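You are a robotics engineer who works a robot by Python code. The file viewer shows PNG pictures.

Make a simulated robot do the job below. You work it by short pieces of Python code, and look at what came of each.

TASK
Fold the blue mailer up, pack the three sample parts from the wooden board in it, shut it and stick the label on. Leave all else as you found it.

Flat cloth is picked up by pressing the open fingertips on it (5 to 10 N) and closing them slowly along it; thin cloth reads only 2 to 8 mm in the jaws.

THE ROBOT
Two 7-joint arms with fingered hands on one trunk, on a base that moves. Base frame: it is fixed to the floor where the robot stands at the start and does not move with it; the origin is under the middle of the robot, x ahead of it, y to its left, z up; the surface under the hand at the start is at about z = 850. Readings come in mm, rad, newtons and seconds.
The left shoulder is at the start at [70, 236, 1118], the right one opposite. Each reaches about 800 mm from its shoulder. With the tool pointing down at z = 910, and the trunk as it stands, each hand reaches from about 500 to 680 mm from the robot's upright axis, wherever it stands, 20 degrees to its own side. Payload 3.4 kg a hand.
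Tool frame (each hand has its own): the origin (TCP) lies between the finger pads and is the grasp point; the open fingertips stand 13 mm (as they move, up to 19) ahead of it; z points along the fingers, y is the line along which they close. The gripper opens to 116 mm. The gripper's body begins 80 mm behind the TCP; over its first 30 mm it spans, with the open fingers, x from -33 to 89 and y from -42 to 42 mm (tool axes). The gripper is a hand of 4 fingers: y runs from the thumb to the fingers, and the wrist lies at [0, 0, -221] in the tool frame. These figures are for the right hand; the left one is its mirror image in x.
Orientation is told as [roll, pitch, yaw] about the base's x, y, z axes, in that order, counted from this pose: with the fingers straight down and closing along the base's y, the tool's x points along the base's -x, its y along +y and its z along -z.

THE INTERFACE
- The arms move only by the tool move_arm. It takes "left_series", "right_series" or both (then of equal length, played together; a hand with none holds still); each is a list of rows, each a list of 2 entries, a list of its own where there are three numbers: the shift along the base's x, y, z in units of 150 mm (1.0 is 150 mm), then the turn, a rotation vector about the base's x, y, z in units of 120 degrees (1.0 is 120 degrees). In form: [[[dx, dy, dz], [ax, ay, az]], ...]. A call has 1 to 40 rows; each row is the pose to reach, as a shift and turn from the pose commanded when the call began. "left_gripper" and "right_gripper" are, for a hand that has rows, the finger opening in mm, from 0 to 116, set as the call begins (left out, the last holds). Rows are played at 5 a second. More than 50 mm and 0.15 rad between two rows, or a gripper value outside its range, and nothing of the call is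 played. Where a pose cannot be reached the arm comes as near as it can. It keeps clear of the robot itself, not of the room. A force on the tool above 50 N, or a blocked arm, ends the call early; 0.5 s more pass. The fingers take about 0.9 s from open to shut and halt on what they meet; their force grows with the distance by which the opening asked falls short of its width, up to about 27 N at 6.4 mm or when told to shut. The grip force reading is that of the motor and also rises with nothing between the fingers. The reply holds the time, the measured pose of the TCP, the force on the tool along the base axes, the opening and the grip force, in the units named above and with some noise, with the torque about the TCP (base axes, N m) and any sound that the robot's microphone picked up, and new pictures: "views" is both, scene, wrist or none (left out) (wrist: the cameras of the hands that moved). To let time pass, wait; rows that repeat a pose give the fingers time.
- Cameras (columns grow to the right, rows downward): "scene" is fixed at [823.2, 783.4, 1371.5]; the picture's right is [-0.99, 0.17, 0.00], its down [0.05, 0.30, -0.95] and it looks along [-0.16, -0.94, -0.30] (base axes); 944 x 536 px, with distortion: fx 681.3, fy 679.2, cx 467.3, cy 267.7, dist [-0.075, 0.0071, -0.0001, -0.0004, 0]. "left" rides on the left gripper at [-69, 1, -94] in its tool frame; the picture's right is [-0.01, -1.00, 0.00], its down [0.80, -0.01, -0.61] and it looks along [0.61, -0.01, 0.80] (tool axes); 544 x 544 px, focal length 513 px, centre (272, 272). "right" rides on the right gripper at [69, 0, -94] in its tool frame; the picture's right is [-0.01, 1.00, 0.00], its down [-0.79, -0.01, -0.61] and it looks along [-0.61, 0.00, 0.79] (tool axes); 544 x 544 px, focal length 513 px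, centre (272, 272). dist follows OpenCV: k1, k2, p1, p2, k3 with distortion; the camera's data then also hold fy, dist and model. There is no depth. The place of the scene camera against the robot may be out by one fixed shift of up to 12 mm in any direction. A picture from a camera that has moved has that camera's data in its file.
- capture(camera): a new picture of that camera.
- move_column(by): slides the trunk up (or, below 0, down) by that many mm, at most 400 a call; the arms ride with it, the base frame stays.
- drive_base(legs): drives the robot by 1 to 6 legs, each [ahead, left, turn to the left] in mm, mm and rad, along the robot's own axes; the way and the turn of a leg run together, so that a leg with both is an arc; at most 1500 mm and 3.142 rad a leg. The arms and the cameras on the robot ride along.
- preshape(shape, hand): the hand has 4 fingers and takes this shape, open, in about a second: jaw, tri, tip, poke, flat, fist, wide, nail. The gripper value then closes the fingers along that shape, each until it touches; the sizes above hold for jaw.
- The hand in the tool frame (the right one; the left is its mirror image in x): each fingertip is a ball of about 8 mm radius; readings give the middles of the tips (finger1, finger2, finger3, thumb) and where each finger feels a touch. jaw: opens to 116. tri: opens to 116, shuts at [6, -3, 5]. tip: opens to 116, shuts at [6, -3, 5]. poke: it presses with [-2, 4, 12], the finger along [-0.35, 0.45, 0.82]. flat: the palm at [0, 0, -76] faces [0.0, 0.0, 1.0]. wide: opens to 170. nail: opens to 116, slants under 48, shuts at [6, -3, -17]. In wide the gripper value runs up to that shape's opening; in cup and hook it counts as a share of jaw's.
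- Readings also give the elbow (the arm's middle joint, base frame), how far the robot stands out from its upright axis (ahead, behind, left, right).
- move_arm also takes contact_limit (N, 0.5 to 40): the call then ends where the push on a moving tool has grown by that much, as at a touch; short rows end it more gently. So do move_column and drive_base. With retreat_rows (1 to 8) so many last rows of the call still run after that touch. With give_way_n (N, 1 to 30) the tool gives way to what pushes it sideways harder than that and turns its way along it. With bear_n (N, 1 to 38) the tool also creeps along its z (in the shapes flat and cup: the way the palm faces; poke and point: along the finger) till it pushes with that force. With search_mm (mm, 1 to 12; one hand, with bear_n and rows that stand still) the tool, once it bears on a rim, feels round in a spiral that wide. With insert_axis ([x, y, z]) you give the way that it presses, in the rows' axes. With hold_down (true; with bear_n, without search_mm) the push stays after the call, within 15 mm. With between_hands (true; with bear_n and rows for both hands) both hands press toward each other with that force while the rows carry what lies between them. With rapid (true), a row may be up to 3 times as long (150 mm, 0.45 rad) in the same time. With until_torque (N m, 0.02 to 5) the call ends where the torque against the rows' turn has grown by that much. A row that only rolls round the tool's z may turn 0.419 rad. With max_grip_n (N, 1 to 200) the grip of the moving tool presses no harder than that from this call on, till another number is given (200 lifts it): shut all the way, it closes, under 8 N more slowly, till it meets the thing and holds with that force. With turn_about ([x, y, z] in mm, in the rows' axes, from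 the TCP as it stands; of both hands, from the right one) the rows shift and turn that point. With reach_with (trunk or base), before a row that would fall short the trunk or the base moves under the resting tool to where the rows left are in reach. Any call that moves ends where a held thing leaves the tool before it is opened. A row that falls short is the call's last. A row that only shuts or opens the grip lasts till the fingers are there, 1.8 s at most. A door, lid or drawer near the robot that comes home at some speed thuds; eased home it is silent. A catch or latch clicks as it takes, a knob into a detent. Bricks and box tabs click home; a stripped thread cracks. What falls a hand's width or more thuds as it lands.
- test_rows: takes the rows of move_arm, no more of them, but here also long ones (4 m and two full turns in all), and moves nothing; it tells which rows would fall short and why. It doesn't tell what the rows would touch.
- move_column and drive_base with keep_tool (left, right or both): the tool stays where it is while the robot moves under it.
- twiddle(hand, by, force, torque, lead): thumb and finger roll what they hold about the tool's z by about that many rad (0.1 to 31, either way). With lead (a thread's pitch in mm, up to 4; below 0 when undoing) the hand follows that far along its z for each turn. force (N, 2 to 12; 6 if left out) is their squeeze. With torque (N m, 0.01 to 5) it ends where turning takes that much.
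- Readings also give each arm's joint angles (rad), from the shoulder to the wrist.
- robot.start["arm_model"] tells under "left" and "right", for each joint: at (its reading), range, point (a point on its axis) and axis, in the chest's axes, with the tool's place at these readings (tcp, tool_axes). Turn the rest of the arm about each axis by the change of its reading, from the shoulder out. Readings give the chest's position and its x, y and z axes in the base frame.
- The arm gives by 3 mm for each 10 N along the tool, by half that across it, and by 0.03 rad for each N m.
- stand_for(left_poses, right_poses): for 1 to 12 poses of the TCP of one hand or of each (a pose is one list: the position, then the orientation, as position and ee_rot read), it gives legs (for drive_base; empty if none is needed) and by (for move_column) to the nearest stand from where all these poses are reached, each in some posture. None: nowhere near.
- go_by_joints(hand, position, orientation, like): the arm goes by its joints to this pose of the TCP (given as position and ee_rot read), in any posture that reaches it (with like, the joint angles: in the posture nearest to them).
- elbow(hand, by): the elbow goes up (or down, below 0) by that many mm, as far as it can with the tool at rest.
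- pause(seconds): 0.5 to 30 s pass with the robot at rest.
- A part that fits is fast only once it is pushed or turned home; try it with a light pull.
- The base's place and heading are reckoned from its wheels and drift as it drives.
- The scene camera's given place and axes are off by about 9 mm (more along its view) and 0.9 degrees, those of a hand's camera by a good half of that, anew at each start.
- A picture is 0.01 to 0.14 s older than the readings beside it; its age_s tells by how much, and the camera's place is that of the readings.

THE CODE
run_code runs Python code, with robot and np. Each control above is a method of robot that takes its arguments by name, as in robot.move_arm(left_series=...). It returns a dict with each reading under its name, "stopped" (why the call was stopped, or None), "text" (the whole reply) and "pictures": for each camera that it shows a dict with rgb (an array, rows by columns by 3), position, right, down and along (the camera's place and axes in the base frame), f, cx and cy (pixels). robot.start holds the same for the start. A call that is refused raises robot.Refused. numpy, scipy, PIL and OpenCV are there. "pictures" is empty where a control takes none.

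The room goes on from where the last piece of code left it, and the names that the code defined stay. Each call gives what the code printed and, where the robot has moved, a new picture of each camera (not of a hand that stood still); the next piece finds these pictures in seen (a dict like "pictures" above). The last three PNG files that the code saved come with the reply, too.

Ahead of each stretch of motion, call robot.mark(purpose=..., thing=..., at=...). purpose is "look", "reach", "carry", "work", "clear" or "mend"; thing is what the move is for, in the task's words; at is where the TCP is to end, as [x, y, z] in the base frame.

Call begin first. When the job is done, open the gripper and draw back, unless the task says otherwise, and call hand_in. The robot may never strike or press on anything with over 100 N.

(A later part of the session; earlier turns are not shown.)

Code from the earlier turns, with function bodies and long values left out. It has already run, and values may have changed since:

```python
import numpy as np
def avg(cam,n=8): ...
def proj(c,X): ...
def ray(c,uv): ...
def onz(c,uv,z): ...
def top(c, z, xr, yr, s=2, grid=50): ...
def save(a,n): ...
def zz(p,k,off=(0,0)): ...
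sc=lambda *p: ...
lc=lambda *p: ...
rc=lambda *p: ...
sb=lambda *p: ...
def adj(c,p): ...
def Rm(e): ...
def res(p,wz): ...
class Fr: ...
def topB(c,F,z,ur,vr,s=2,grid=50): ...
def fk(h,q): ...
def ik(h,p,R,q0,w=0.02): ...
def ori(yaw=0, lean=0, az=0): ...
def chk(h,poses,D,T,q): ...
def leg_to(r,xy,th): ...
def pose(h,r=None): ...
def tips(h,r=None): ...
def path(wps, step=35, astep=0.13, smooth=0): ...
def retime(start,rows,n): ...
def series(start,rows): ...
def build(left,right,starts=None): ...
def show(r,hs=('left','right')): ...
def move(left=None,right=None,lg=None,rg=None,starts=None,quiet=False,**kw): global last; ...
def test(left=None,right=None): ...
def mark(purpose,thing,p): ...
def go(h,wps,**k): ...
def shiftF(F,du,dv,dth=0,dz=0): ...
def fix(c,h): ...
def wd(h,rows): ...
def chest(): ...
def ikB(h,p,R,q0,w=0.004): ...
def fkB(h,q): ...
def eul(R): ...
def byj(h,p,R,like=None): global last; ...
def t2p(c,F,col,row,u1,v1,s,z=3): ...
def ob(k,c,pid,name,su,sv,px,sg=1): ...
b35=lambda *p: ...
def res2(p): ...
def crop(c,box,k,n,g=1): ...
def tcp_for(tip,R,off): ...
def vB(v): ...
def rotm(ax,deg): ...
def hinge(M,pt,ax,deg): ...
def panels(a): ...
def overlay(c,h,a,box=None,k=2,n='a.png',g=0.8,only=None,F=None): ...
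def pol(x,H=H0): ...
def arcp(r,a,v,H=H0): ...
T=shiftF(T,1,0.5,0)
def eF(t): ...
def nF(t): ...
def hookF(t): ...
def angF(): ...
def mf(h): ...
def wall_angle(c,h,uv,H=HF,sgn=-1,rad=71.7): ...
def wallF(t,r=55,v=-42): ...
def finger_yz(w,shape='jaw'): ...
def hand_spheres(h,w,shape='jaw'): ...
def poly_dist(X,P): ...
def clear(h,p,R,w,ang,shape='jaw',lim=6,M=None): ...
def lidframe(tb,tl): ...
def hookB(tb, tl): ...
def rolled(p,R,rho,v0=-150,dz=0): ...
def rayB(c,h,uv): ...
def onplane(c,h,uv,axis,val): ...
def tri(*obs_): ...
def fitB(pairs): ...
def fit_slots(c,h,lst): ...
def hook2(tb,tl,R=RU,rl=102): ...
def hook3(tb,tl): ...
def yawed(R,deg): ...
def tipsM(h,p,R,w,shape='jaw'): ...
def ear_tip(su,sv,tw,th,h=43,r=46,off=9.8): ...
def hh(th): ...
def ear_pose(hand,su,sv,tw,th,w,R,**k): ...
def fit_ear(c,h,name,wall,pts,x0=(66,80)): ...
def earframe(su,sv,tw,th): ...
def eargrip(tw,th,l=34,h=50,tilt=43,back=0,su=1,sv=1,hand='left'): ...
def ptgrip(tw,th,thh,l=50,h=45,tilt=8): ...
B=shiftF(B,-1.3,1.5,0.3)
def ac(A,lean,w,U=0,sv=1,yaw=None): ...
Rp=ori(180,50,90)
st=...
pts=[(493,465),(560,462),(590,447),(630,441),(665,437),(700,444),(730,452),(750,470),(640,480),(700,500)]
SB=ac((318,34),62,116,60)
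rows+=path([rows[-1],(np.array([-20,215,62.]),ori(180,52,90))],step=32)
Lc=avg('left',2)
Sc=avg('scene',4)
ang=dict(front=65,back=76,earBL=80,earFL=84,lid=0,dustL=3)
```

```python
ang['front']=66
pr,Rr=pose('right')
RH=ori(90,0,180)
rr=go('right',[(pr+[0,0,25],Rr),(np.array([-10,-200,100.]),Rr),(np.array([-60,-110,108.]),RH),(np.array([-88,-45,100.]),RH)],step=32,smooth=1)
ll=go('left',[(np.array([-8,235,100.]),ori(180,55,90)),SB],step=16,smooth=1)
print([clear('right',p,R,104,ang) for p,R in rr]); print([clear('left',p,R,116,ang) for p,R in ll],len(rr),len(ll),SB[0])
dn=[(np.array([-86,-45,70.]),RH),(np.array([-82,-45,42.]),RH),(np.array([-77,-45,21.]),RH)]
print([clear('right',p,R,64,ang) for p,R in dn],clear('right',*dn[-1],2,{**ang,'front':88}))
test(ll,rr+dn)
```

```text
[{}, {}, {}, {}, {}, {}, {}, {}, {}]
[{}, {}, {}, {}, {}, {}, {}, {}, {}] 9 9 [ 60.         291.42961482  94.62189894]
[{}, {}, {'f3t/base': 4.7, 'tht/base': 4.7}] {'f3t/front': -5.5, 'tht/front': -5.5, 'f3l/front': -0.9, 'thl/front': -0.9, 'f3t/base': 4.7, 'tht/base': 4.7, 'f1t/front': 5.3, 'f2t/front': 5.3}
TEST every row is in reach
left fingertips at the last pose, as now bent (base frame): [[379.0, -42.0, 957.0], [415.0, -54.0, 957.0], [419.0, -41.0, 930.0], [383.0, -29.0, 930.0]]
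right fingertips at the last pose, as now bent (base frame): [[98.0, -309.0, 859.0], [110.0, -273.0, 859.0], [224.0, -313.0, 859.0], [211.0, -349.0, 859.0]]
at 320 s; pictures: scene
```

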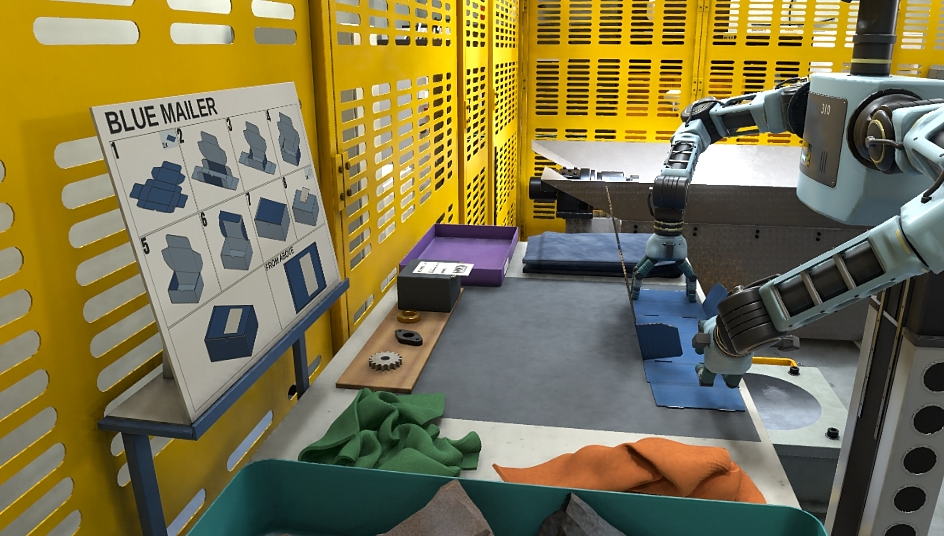

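```python
mark('reach','front wall of the mailer',dn[-1][0])
move(ll,rr,lg=116)
Rc=avg('right',3); Sc=avg('scene',3)
overlay(Rc,'right',ang,k=1.8,n='c.png'); overlay(Sc,'scene',ang,box=(560,180,860,460),k=4,n='a.png')
```

```text
t 323.1 stopped None
  left [ 60.1 290.9  94.9] z [ 0.   -0.88 -0.47] y [-0.   -0.47  0.88] F [-0.1  0.5  0.7] w 116.2 g 0.1 q [ 0.11  1.29 -0.5   1.46 -0.7   1.35  1.23]
  right [-89.3 -44.9  93.8] z [ 0. -0. -1.] y [-1.    0.01 -0.  ] F [-0.3  0.1  0.7] w 104.6 g 0.0 q [ 1.35  0.37 -1.76  2.3   1.23 -1.51 -1.2 ]
  | left joints allow a turn about the tool's z of: [4.363, -1.745]
  | right joints allow a turn about the tool's z of: [4.538, -1.92]
  | stops so far: 1, the hardest at 54 N
at 323 s; pictures: scene, right, left, c.png, a.png
```

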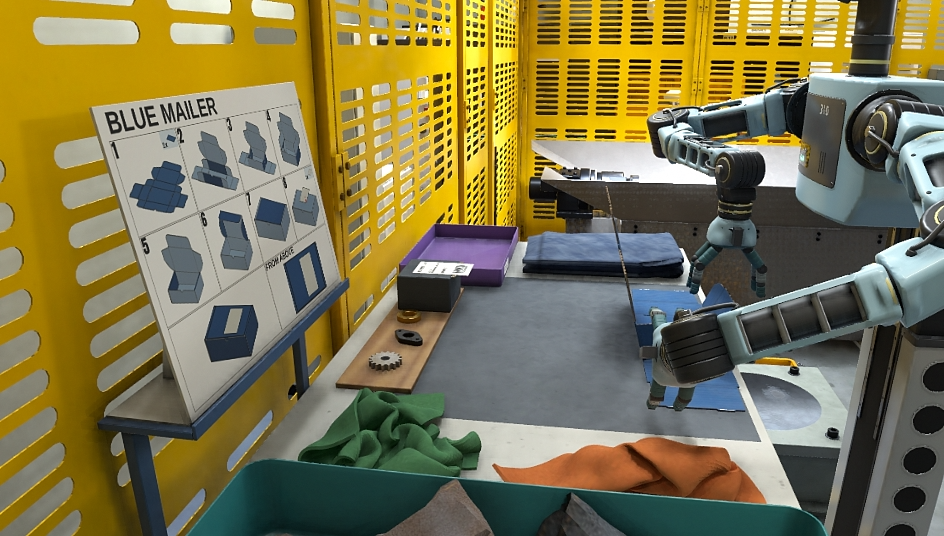

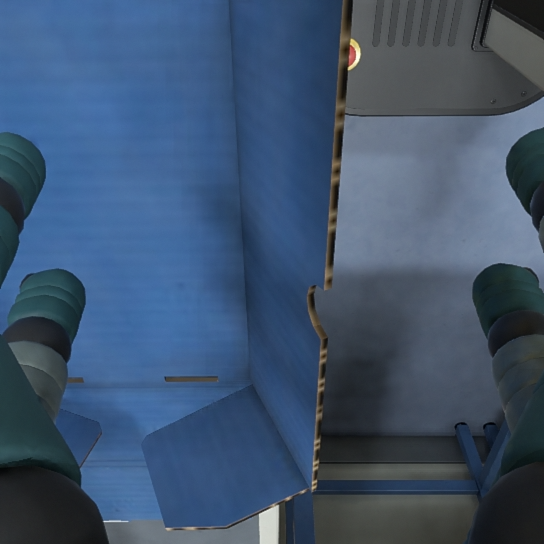

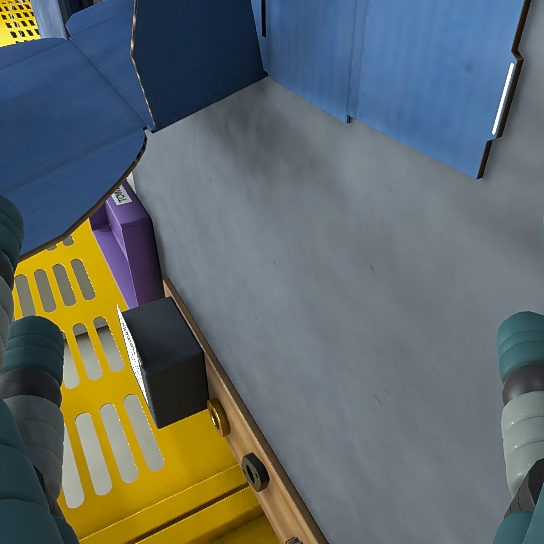

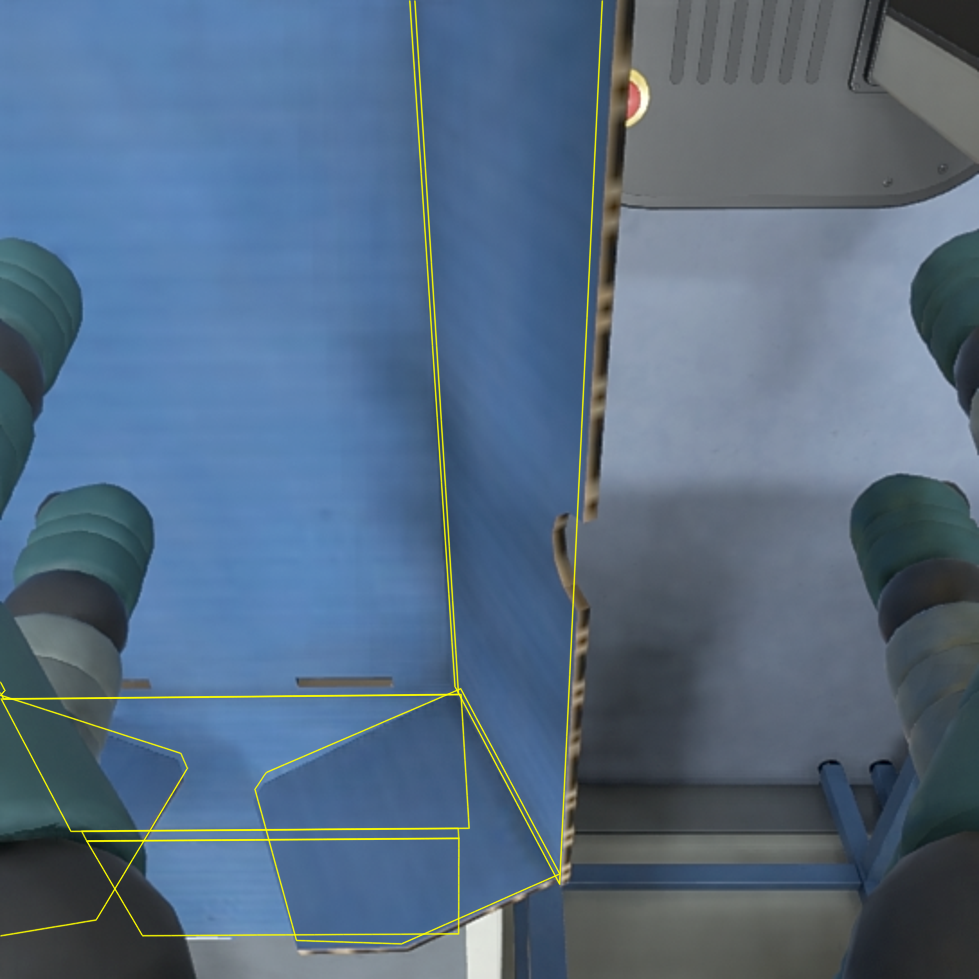

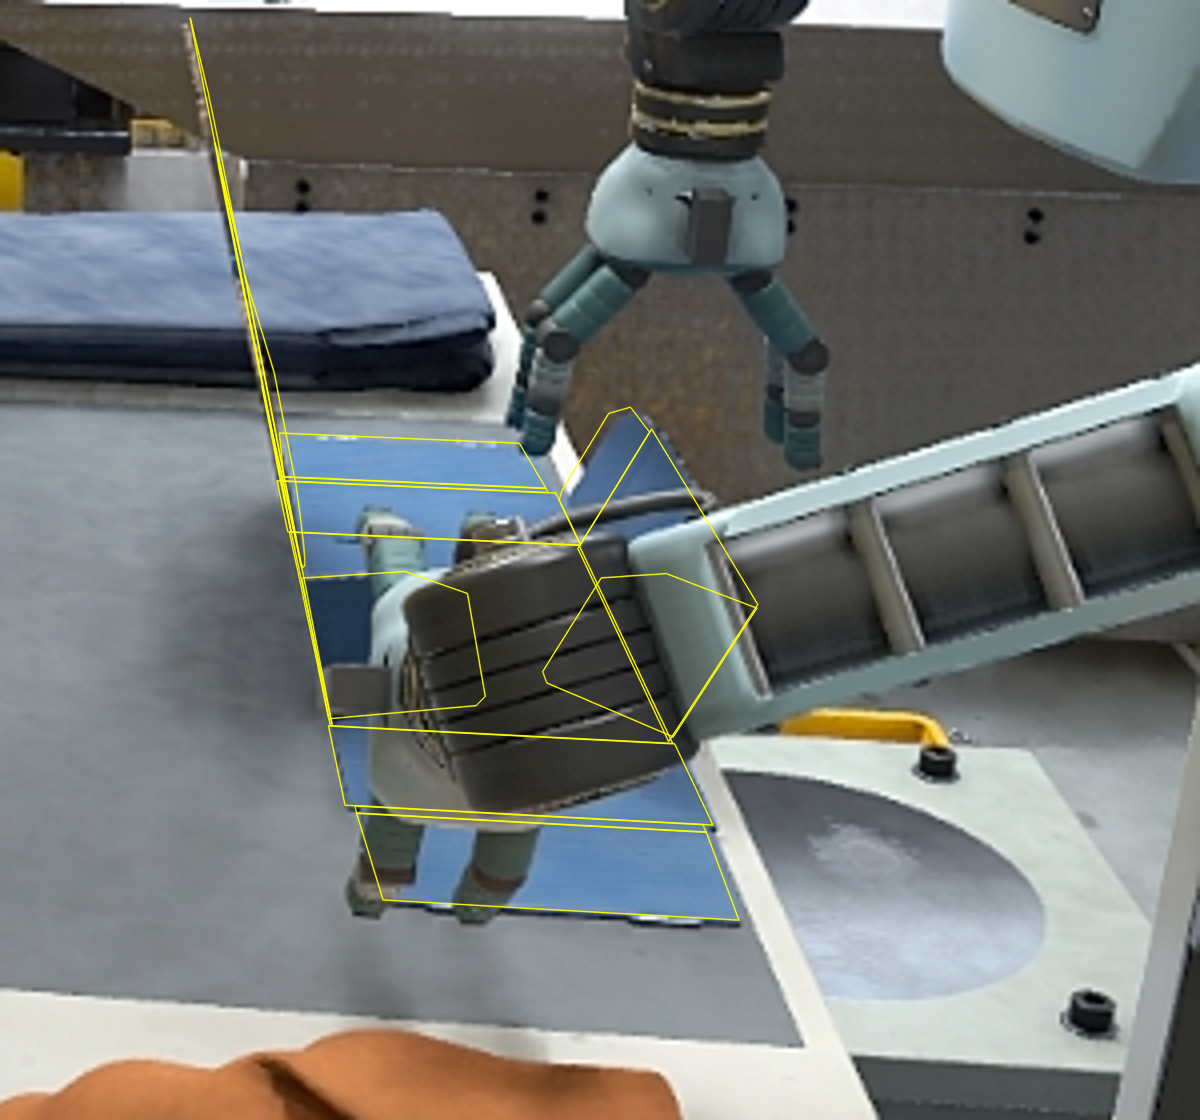

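```python
dn=[(np.array([-88,-45,72.]),RH),(np.array([-84,-45,48.]),RH),(np.array([-78,-45,30.]),RH),(np.array([-75,-45,21.]),RH)]
move(None,dn,rg=44)
move(None,[dn[-1]]*2,rg=0)
Rc=avg('right',3); Sc=avg('scene',3); Lc=avg('left',2)
ang['front']=85
overlay(Rc,'right',ang,k=1.8,n='c.png'); overlay(Sc,'scene',ang,box=(560,180,860,460),k=4,n='a.png')
```

```text
t 324.4 stopped None
  right [-74.3 -45.2  19.3] z [ 0. -0. -1.] y [-1. -0. -0.] F [ 0.4 -1.4 -0.9] w 44.7 g 0.1 q [ 1.24  0.37 -1.9   2.13  1.06 -1.38 -1.29]
  | right joints allow a turn about the tool's z of: [5.061, -1.92]
  | stops so far: 1, the hardest at 54 N
t 326.2 stopped None
  right [-75.2 -47.   21. ] z [-0. -0. -1.] y [-1. -0.  0.] F [0.3 0.  0.6] w 0.0 g 26.6 q [ 1.25  0.37 -1.9   2.14  1.07 -1.38 -1.29]
  | right_touch: [[18.6, 3.0, 2.7], [-19.3, 2.6, 2.7], [-18.8, -0.8, 4.6], [18.9, -0.2, 6.0]]
  | right joints allow a turn about the tool's z of: [5.061, -1.92]
  | stops so far: 1, the hardest at 54 N
at 326 s; pictures: scene, right, c.png, a.png
```

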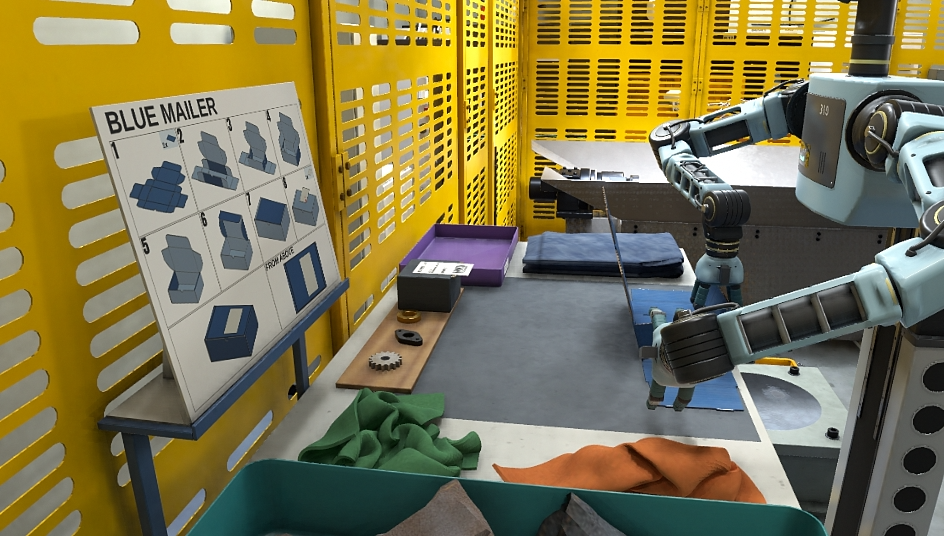

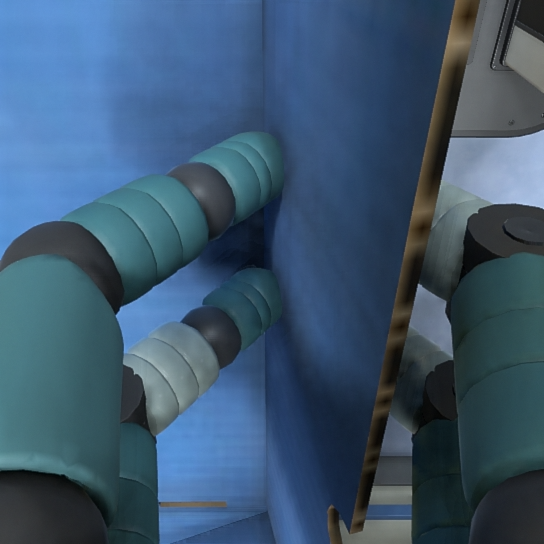

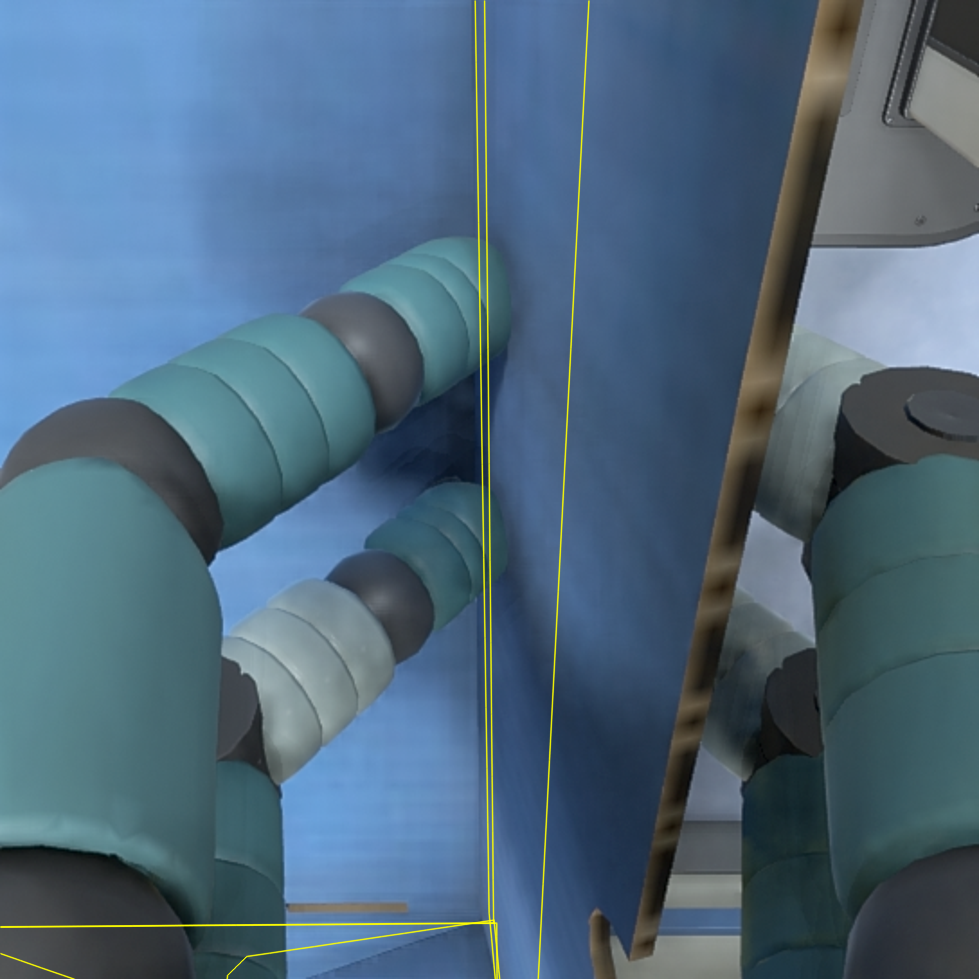

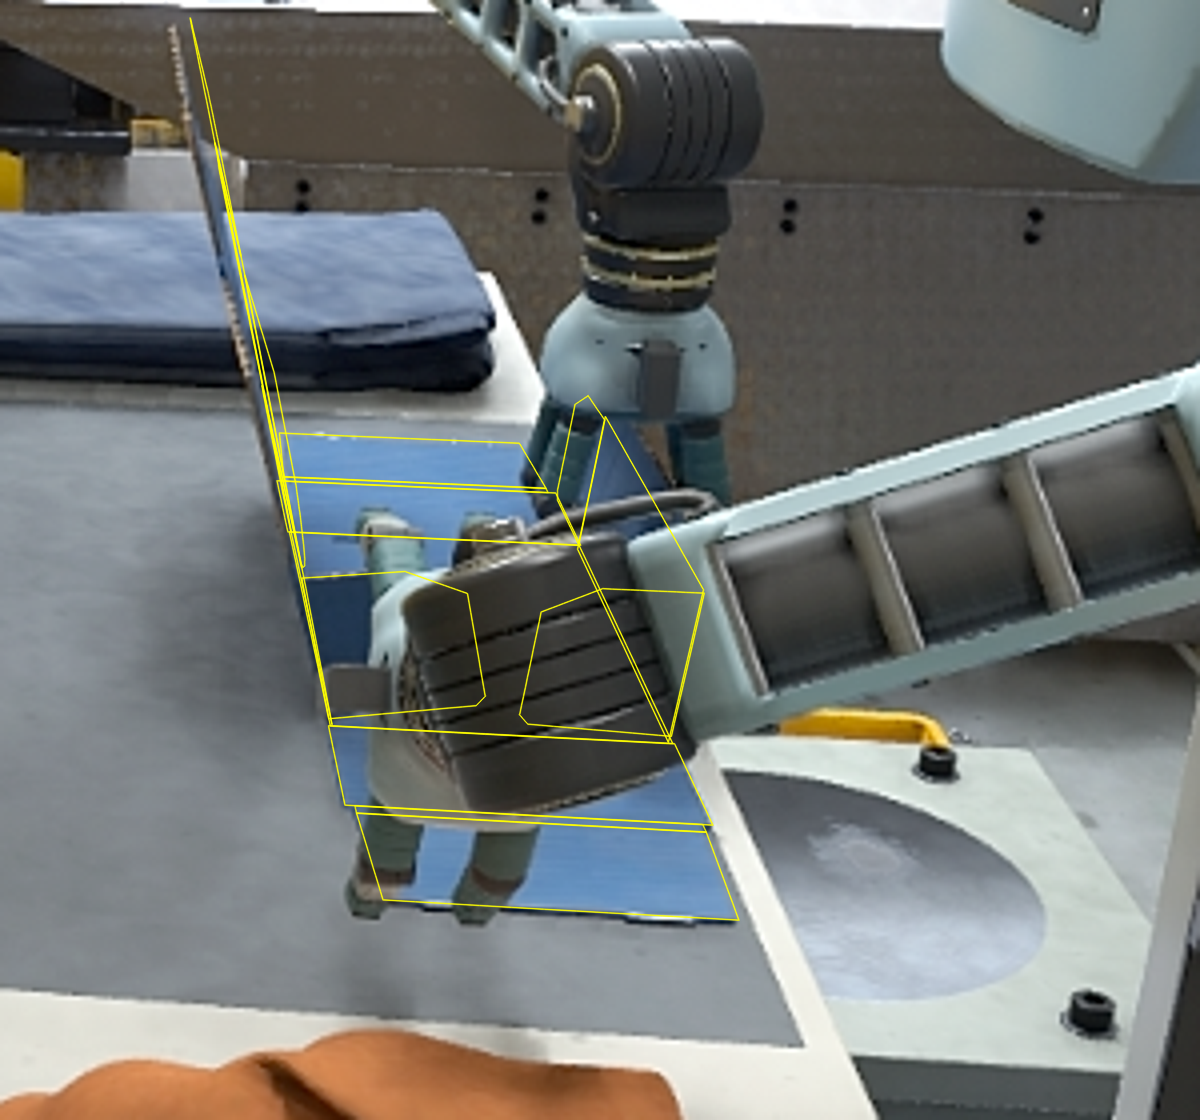

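```python
ang['front']=72; ang['back']=75
B=shiftF(B,1.0,-1.5,0)
pH,RH_=pose('right'); print(pH)
tgt=rolled(pH+[60,-5,0],RH_,8.5,v0=-155)
rows=go('right',[rolled(pH+[10,0,0],RH_,1.5),rolled(pH+[45,-4,0],RH_,4.5),tgt],step=14,astep=0.035,smooth=1)
mark('carry','mailer blank',tgt[0])
move(None,rows)
B=shiftF(B,60,-5,0)
def panelsM(a,rho,v0=-150):
    Q=rotm((1,0,0),rho); c=np.array([0,v0,0]); return {k:(X-c)@Q.T+c for k,X in panels(a).items()}
Lc=avg('left',3); Sc=avg('scene',3)
class FR:
    def __init__(s,rho,v0=-150): s.Q=rotm((1,0,0),rho); s.c=np.array([0,v0,0.])
    def w(s,X): return B.w((np.array(X)-s.c)@s.Q.T+s.c)
overlay(Lc,'left',ang,k=1.8,n='b.png',F=FR(8.5)); overlay(Sc,'scene',ang,box=(540,160,840,440),k=4,n='a.png',F=FR(8.5))
print(tips('left').round(1))
```

```text
[-76.2229367  -45.47304816  21.        ]
t 328.2 stopped None
  right [-16.4 -53.2  37.5] z [ 0.    0.14 -0.99] y [-1. -0. -0.] F [-0.2 -0.2  0.5] w 0.0 g 27.0 q [ 1.29  0.55 -1.82  2.1   1.14 -1.22 -1.53]
  | right_touch: [[20.0, 4.2, 3.1], [-17.8, 3.4, 3.1], [-18.7, 0.2, 3.3], [18.8, 0.2, 4.0]]
  | right joints allow a turn about the tool's z of: [5.585, -1.571]
  | stops so far: 1, the hardest at 54 N
[[-19.9 262.4 149.8]
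 [ 18.2 261.9 151.7]
 [ 18.  324.4  33.9]
 [-20.2 324.7  34.2]]
at 328 s; pictures: scene, right, b.png, a.png
```

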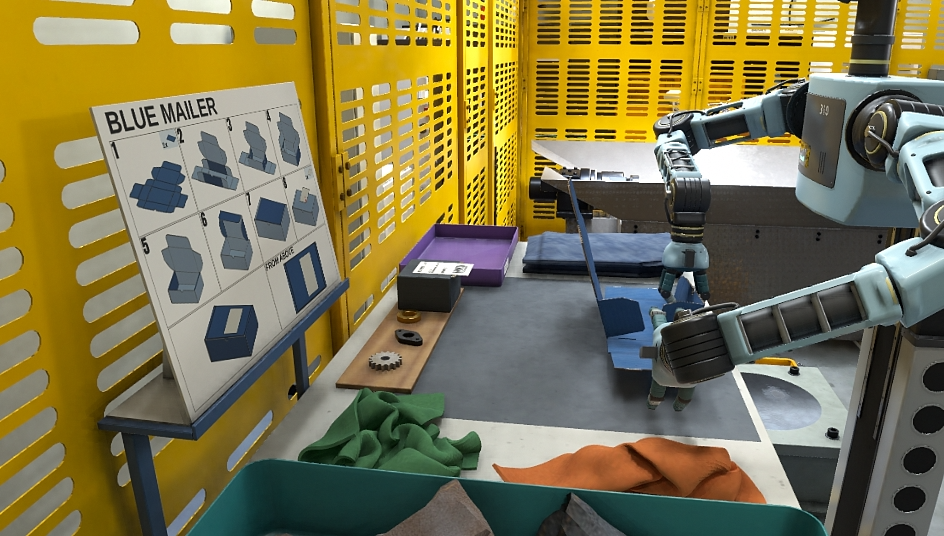

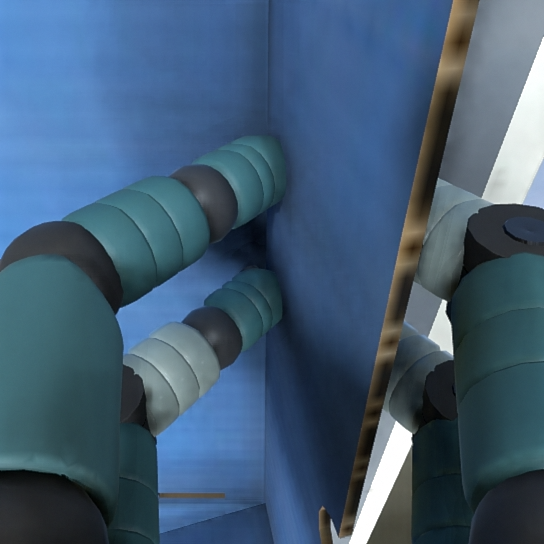

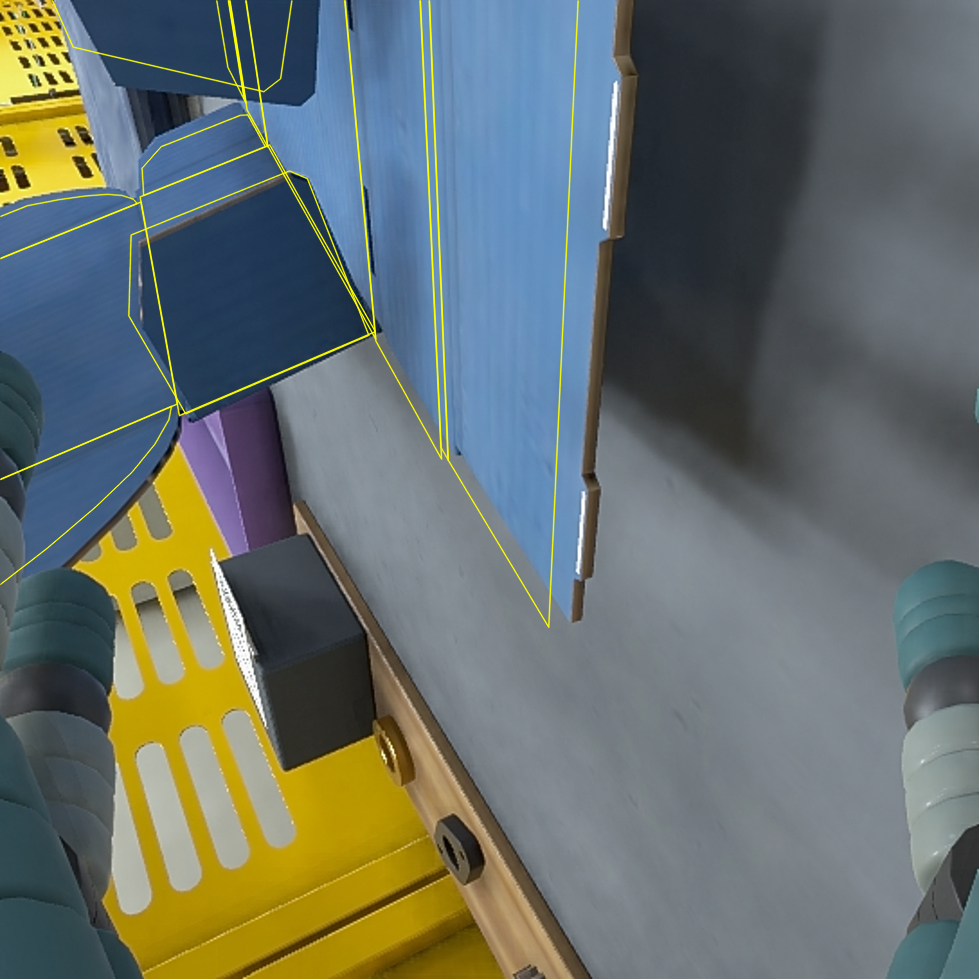

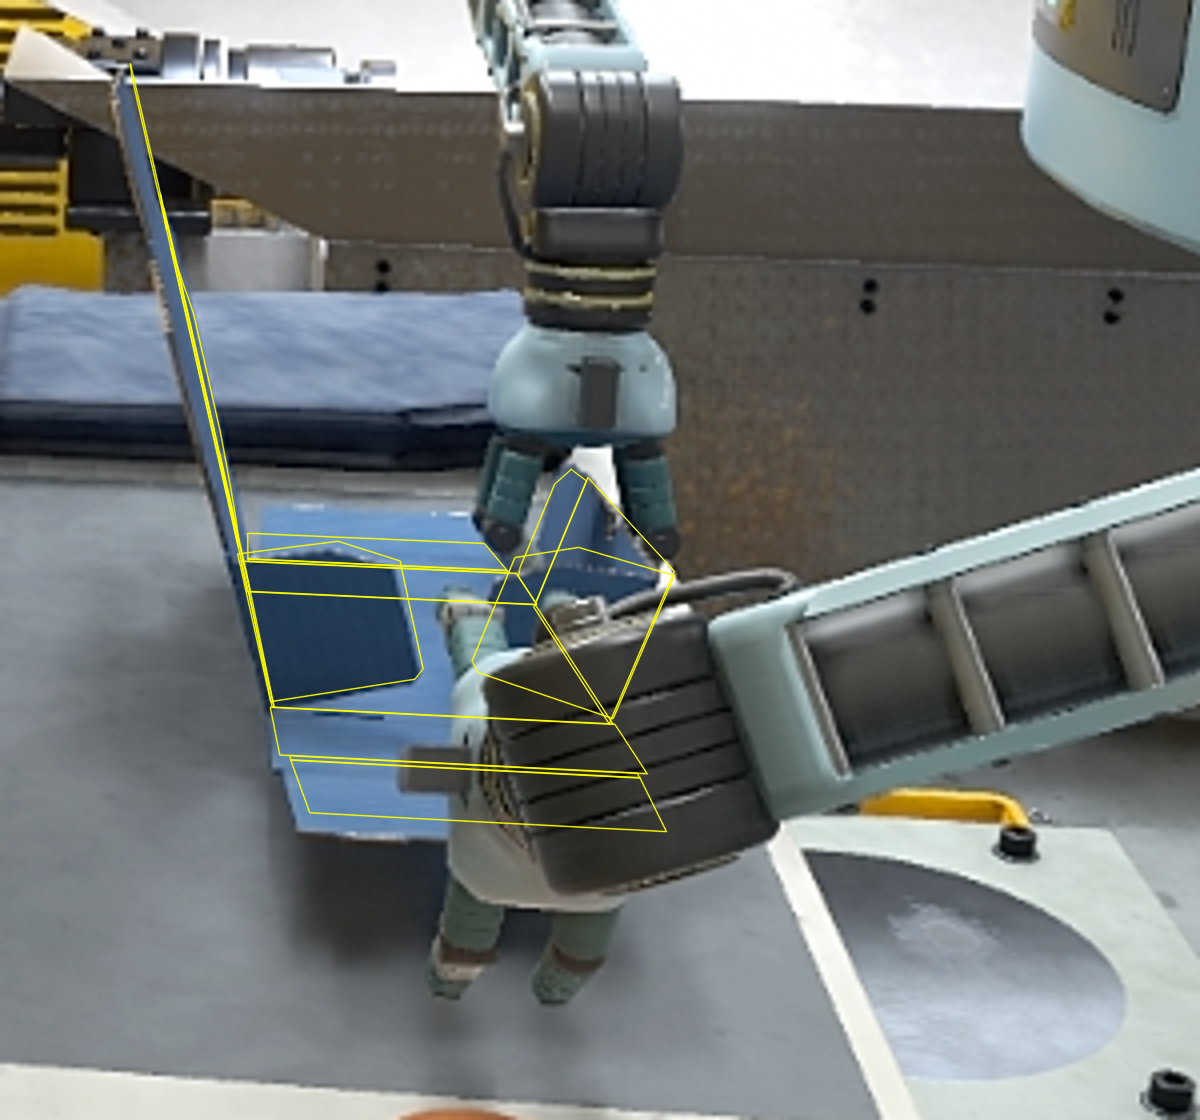

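```python
X,res=tri((Lc,'left',[(319,344.5)]),(Sc,'scene',[(614,367.7)])); print(X,res)
if X[2]>45:
    rows=go('left',[ac((292,19),66,116),ac((243,17),68,116)],step=20)
    mark('reach','left side wall of the mailer',rows[-1][0])
    move(rows); print(tips('left').round(1))
    Lc=avg('left',2); Sc=avg('scene',2)
    overlay(Sc,'scene',None,box=(540,160,840,440),k=4,n='a.png')
```

```text
[ 69.8 258.1  55. ] [0.3, 1.1]
t 330.3 stopped None
  left [  0.7 221.2  81.2] z [-0.01 -0.93 -0.38] y [-0.   -0.38  0.93] F [ 0.3 -0.9 -0.4] w 116.2 g 0.0 q [ 0.12  1.16 -0.54  1.56 -0.72  1.24  1.28]
  | right_touch: [[18.6, 3.4, 3.1], [-17.9, 2.8, 3.1], [-18.9, -0.1, 4.6], [18.9, 0.4, 4.2]]
  | left joints allow a turn about the tool's z of: [4.538, -1.745]
  | stops so far: 1, the hardest at 54 N
[[-18.6 192.1 139.6]
 [ 19.6 191.5 141.4]
 [ 19.6 241.5  17.8]
 [-18.6 242.   18.1]]
at 330 s; pictures: scene, left, a.png
```

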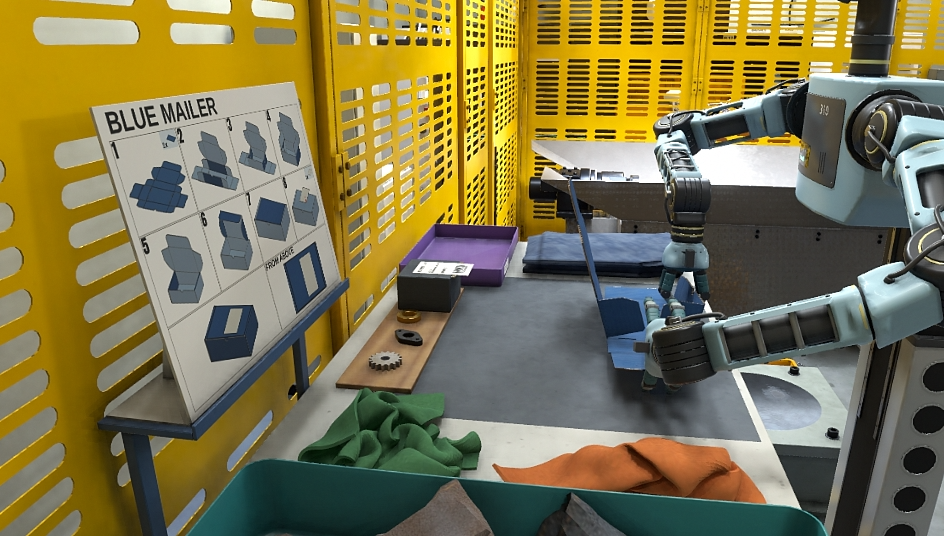

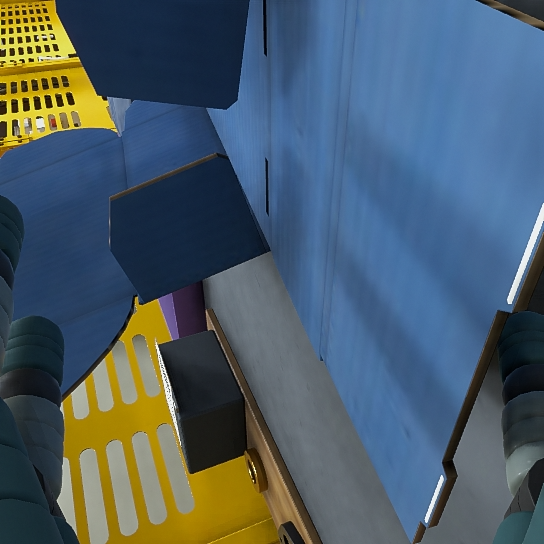

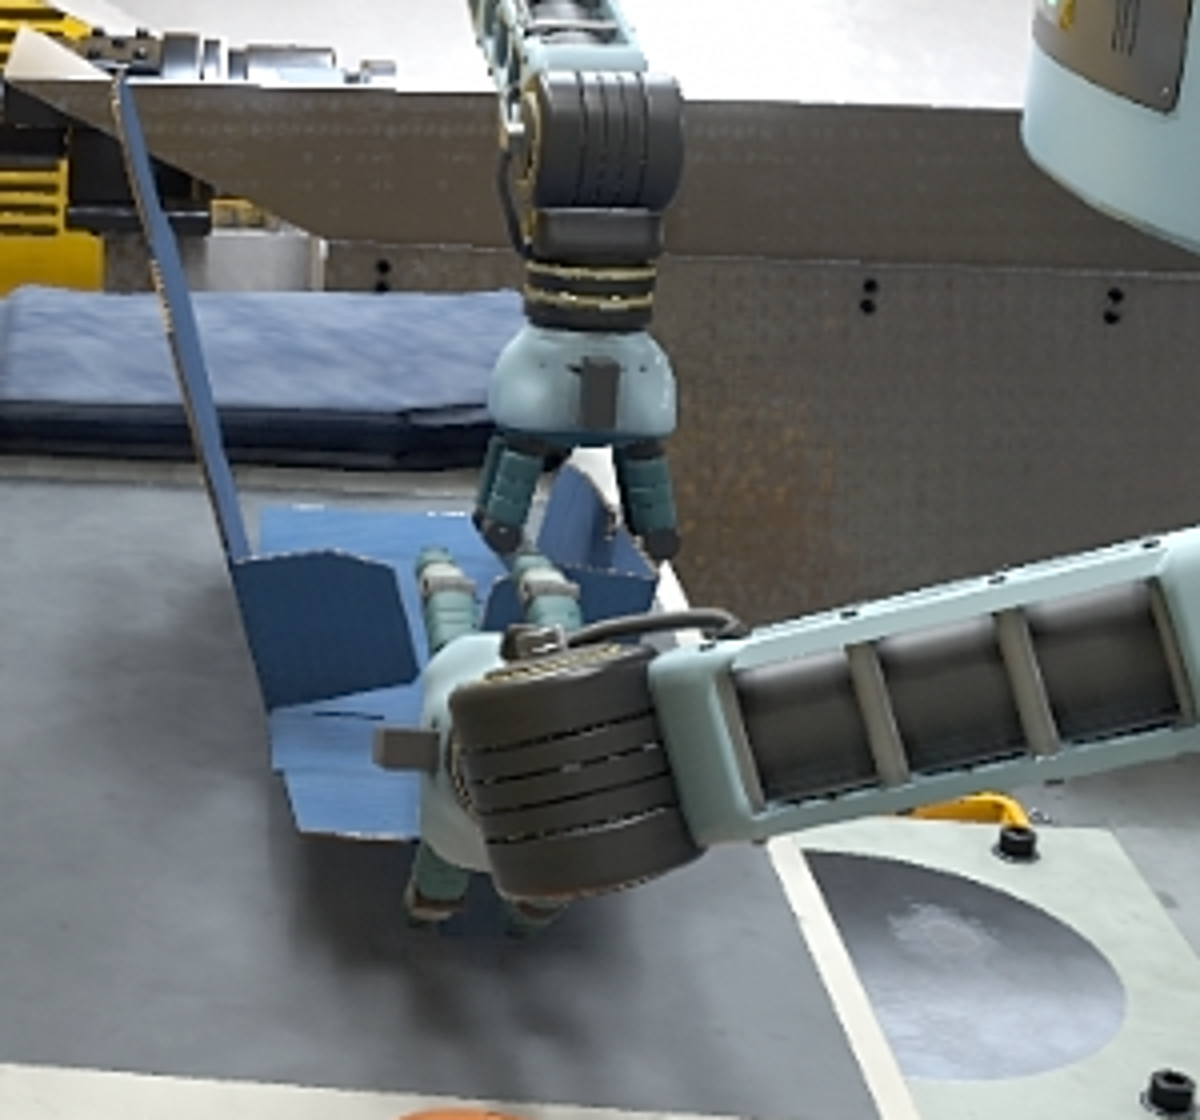

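```python
def about(P,pt,Q): pt=np.array(pt,float); return pt+Q@(P[0]-pt),Q@P[1]
H0=(np.array([-76.2,-45.5,21.]),RH_)
H1=about((H0[0]+[0,0,-0.8],H0[1]),(-72.2,0,1.1),rotm((0,1,0),13))
rr=go('right',[rolled(*H0,4),H0,H1],step=12,astep=0.05,smooth=1)
ll=go('left',[ac((232,20),70,116)],step=2)
mark('work','mailer blank',H1[0])
move(ll,rr)
move(None,[pose('right')]*4,bear_n=14,insert_axis=vB((0,0,-1)),hold_down=True)
Lc=avg('left',2); Sc=avg('scene',2); Rc=avg('right',2); ang['front']=85; ang['sideL']=15
overlay(Lc,'left',ang,k=1.8,n='b.png'); overlay(Rc,'right',ang,k=1.8,n='c.png'); overlay(Sc,'scene',ang,box=(540,160,840,440),k=4,n='a.png')
```

```text
t 332.5 stopped None
  left [  0.4 214.7  83.2] z [ 0.01 -0.94 -0.35] y [-0.   -0.35  0.94] F [-0.2  1.7 -1. ] w 115.1 g 0.2 q [ 0.11  1.16 -0.54  1.57 -0.7   1.23  1.27]
  right [-70.7 -45.9  20.8] z [-0.23  0.01 -0.97] y [-0.97 -0.    0.23] F [ 0.9 -0.5  3.6] w 0.0 g 26.8 q [ 1.26  0.39 -1.79  1.8   1.44 -1.34 -1.73]
  | left_touch: [-, -, [19.3, -50.5, -22.8], [-18.5, -49.7, -24.1]]
  | right_touch: [[19.7, 3.6, 3.1], [-18.7, 2.5, 3.7], [-18.9, 0.2, 4.1], [18.2, 0.3, 6.1]]
  | left joints allow a turn about the tool's z of: [4.538, -1.92]
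  | right joints allow a turn about the tool's z of: [5.061, -1.222]
  | stops so far: 1, the hardest at 54 N
t 333.4 stopped None
  right [-70.6 -45.8  20.4] z [-0.23  0.01 -0.97] y [-0.97 -0.    0.23] F [-1.9 -2.3 14.7] w 0.0 g 27.5 q [ 1.26  0.39 -1.79  1.79  1.44 -1.34 -1.73]
  | left_mean force: [1.0, 0.65, -0.31]
  | left_touch: [-, -, -, [-19.0, -50.0, -23.6]]
  | right_mean force: [-1.79, -1.71, 9.91]
  | right_still pressing with: 14
  | right_touch: [[19.4, 3.8, 2.7], [-18.9, 2.6, 3.0], [-19.2, 0.2, 3.6], [18.7, 0.4, 4.8]]
  | right joints allow a turn about the tool's z of: [5.061, -1.222]
  | stops so far: 1, the hardest at 54 N
at 333 s; pictures: scene, right, left, b.png, c.png, a.png
```

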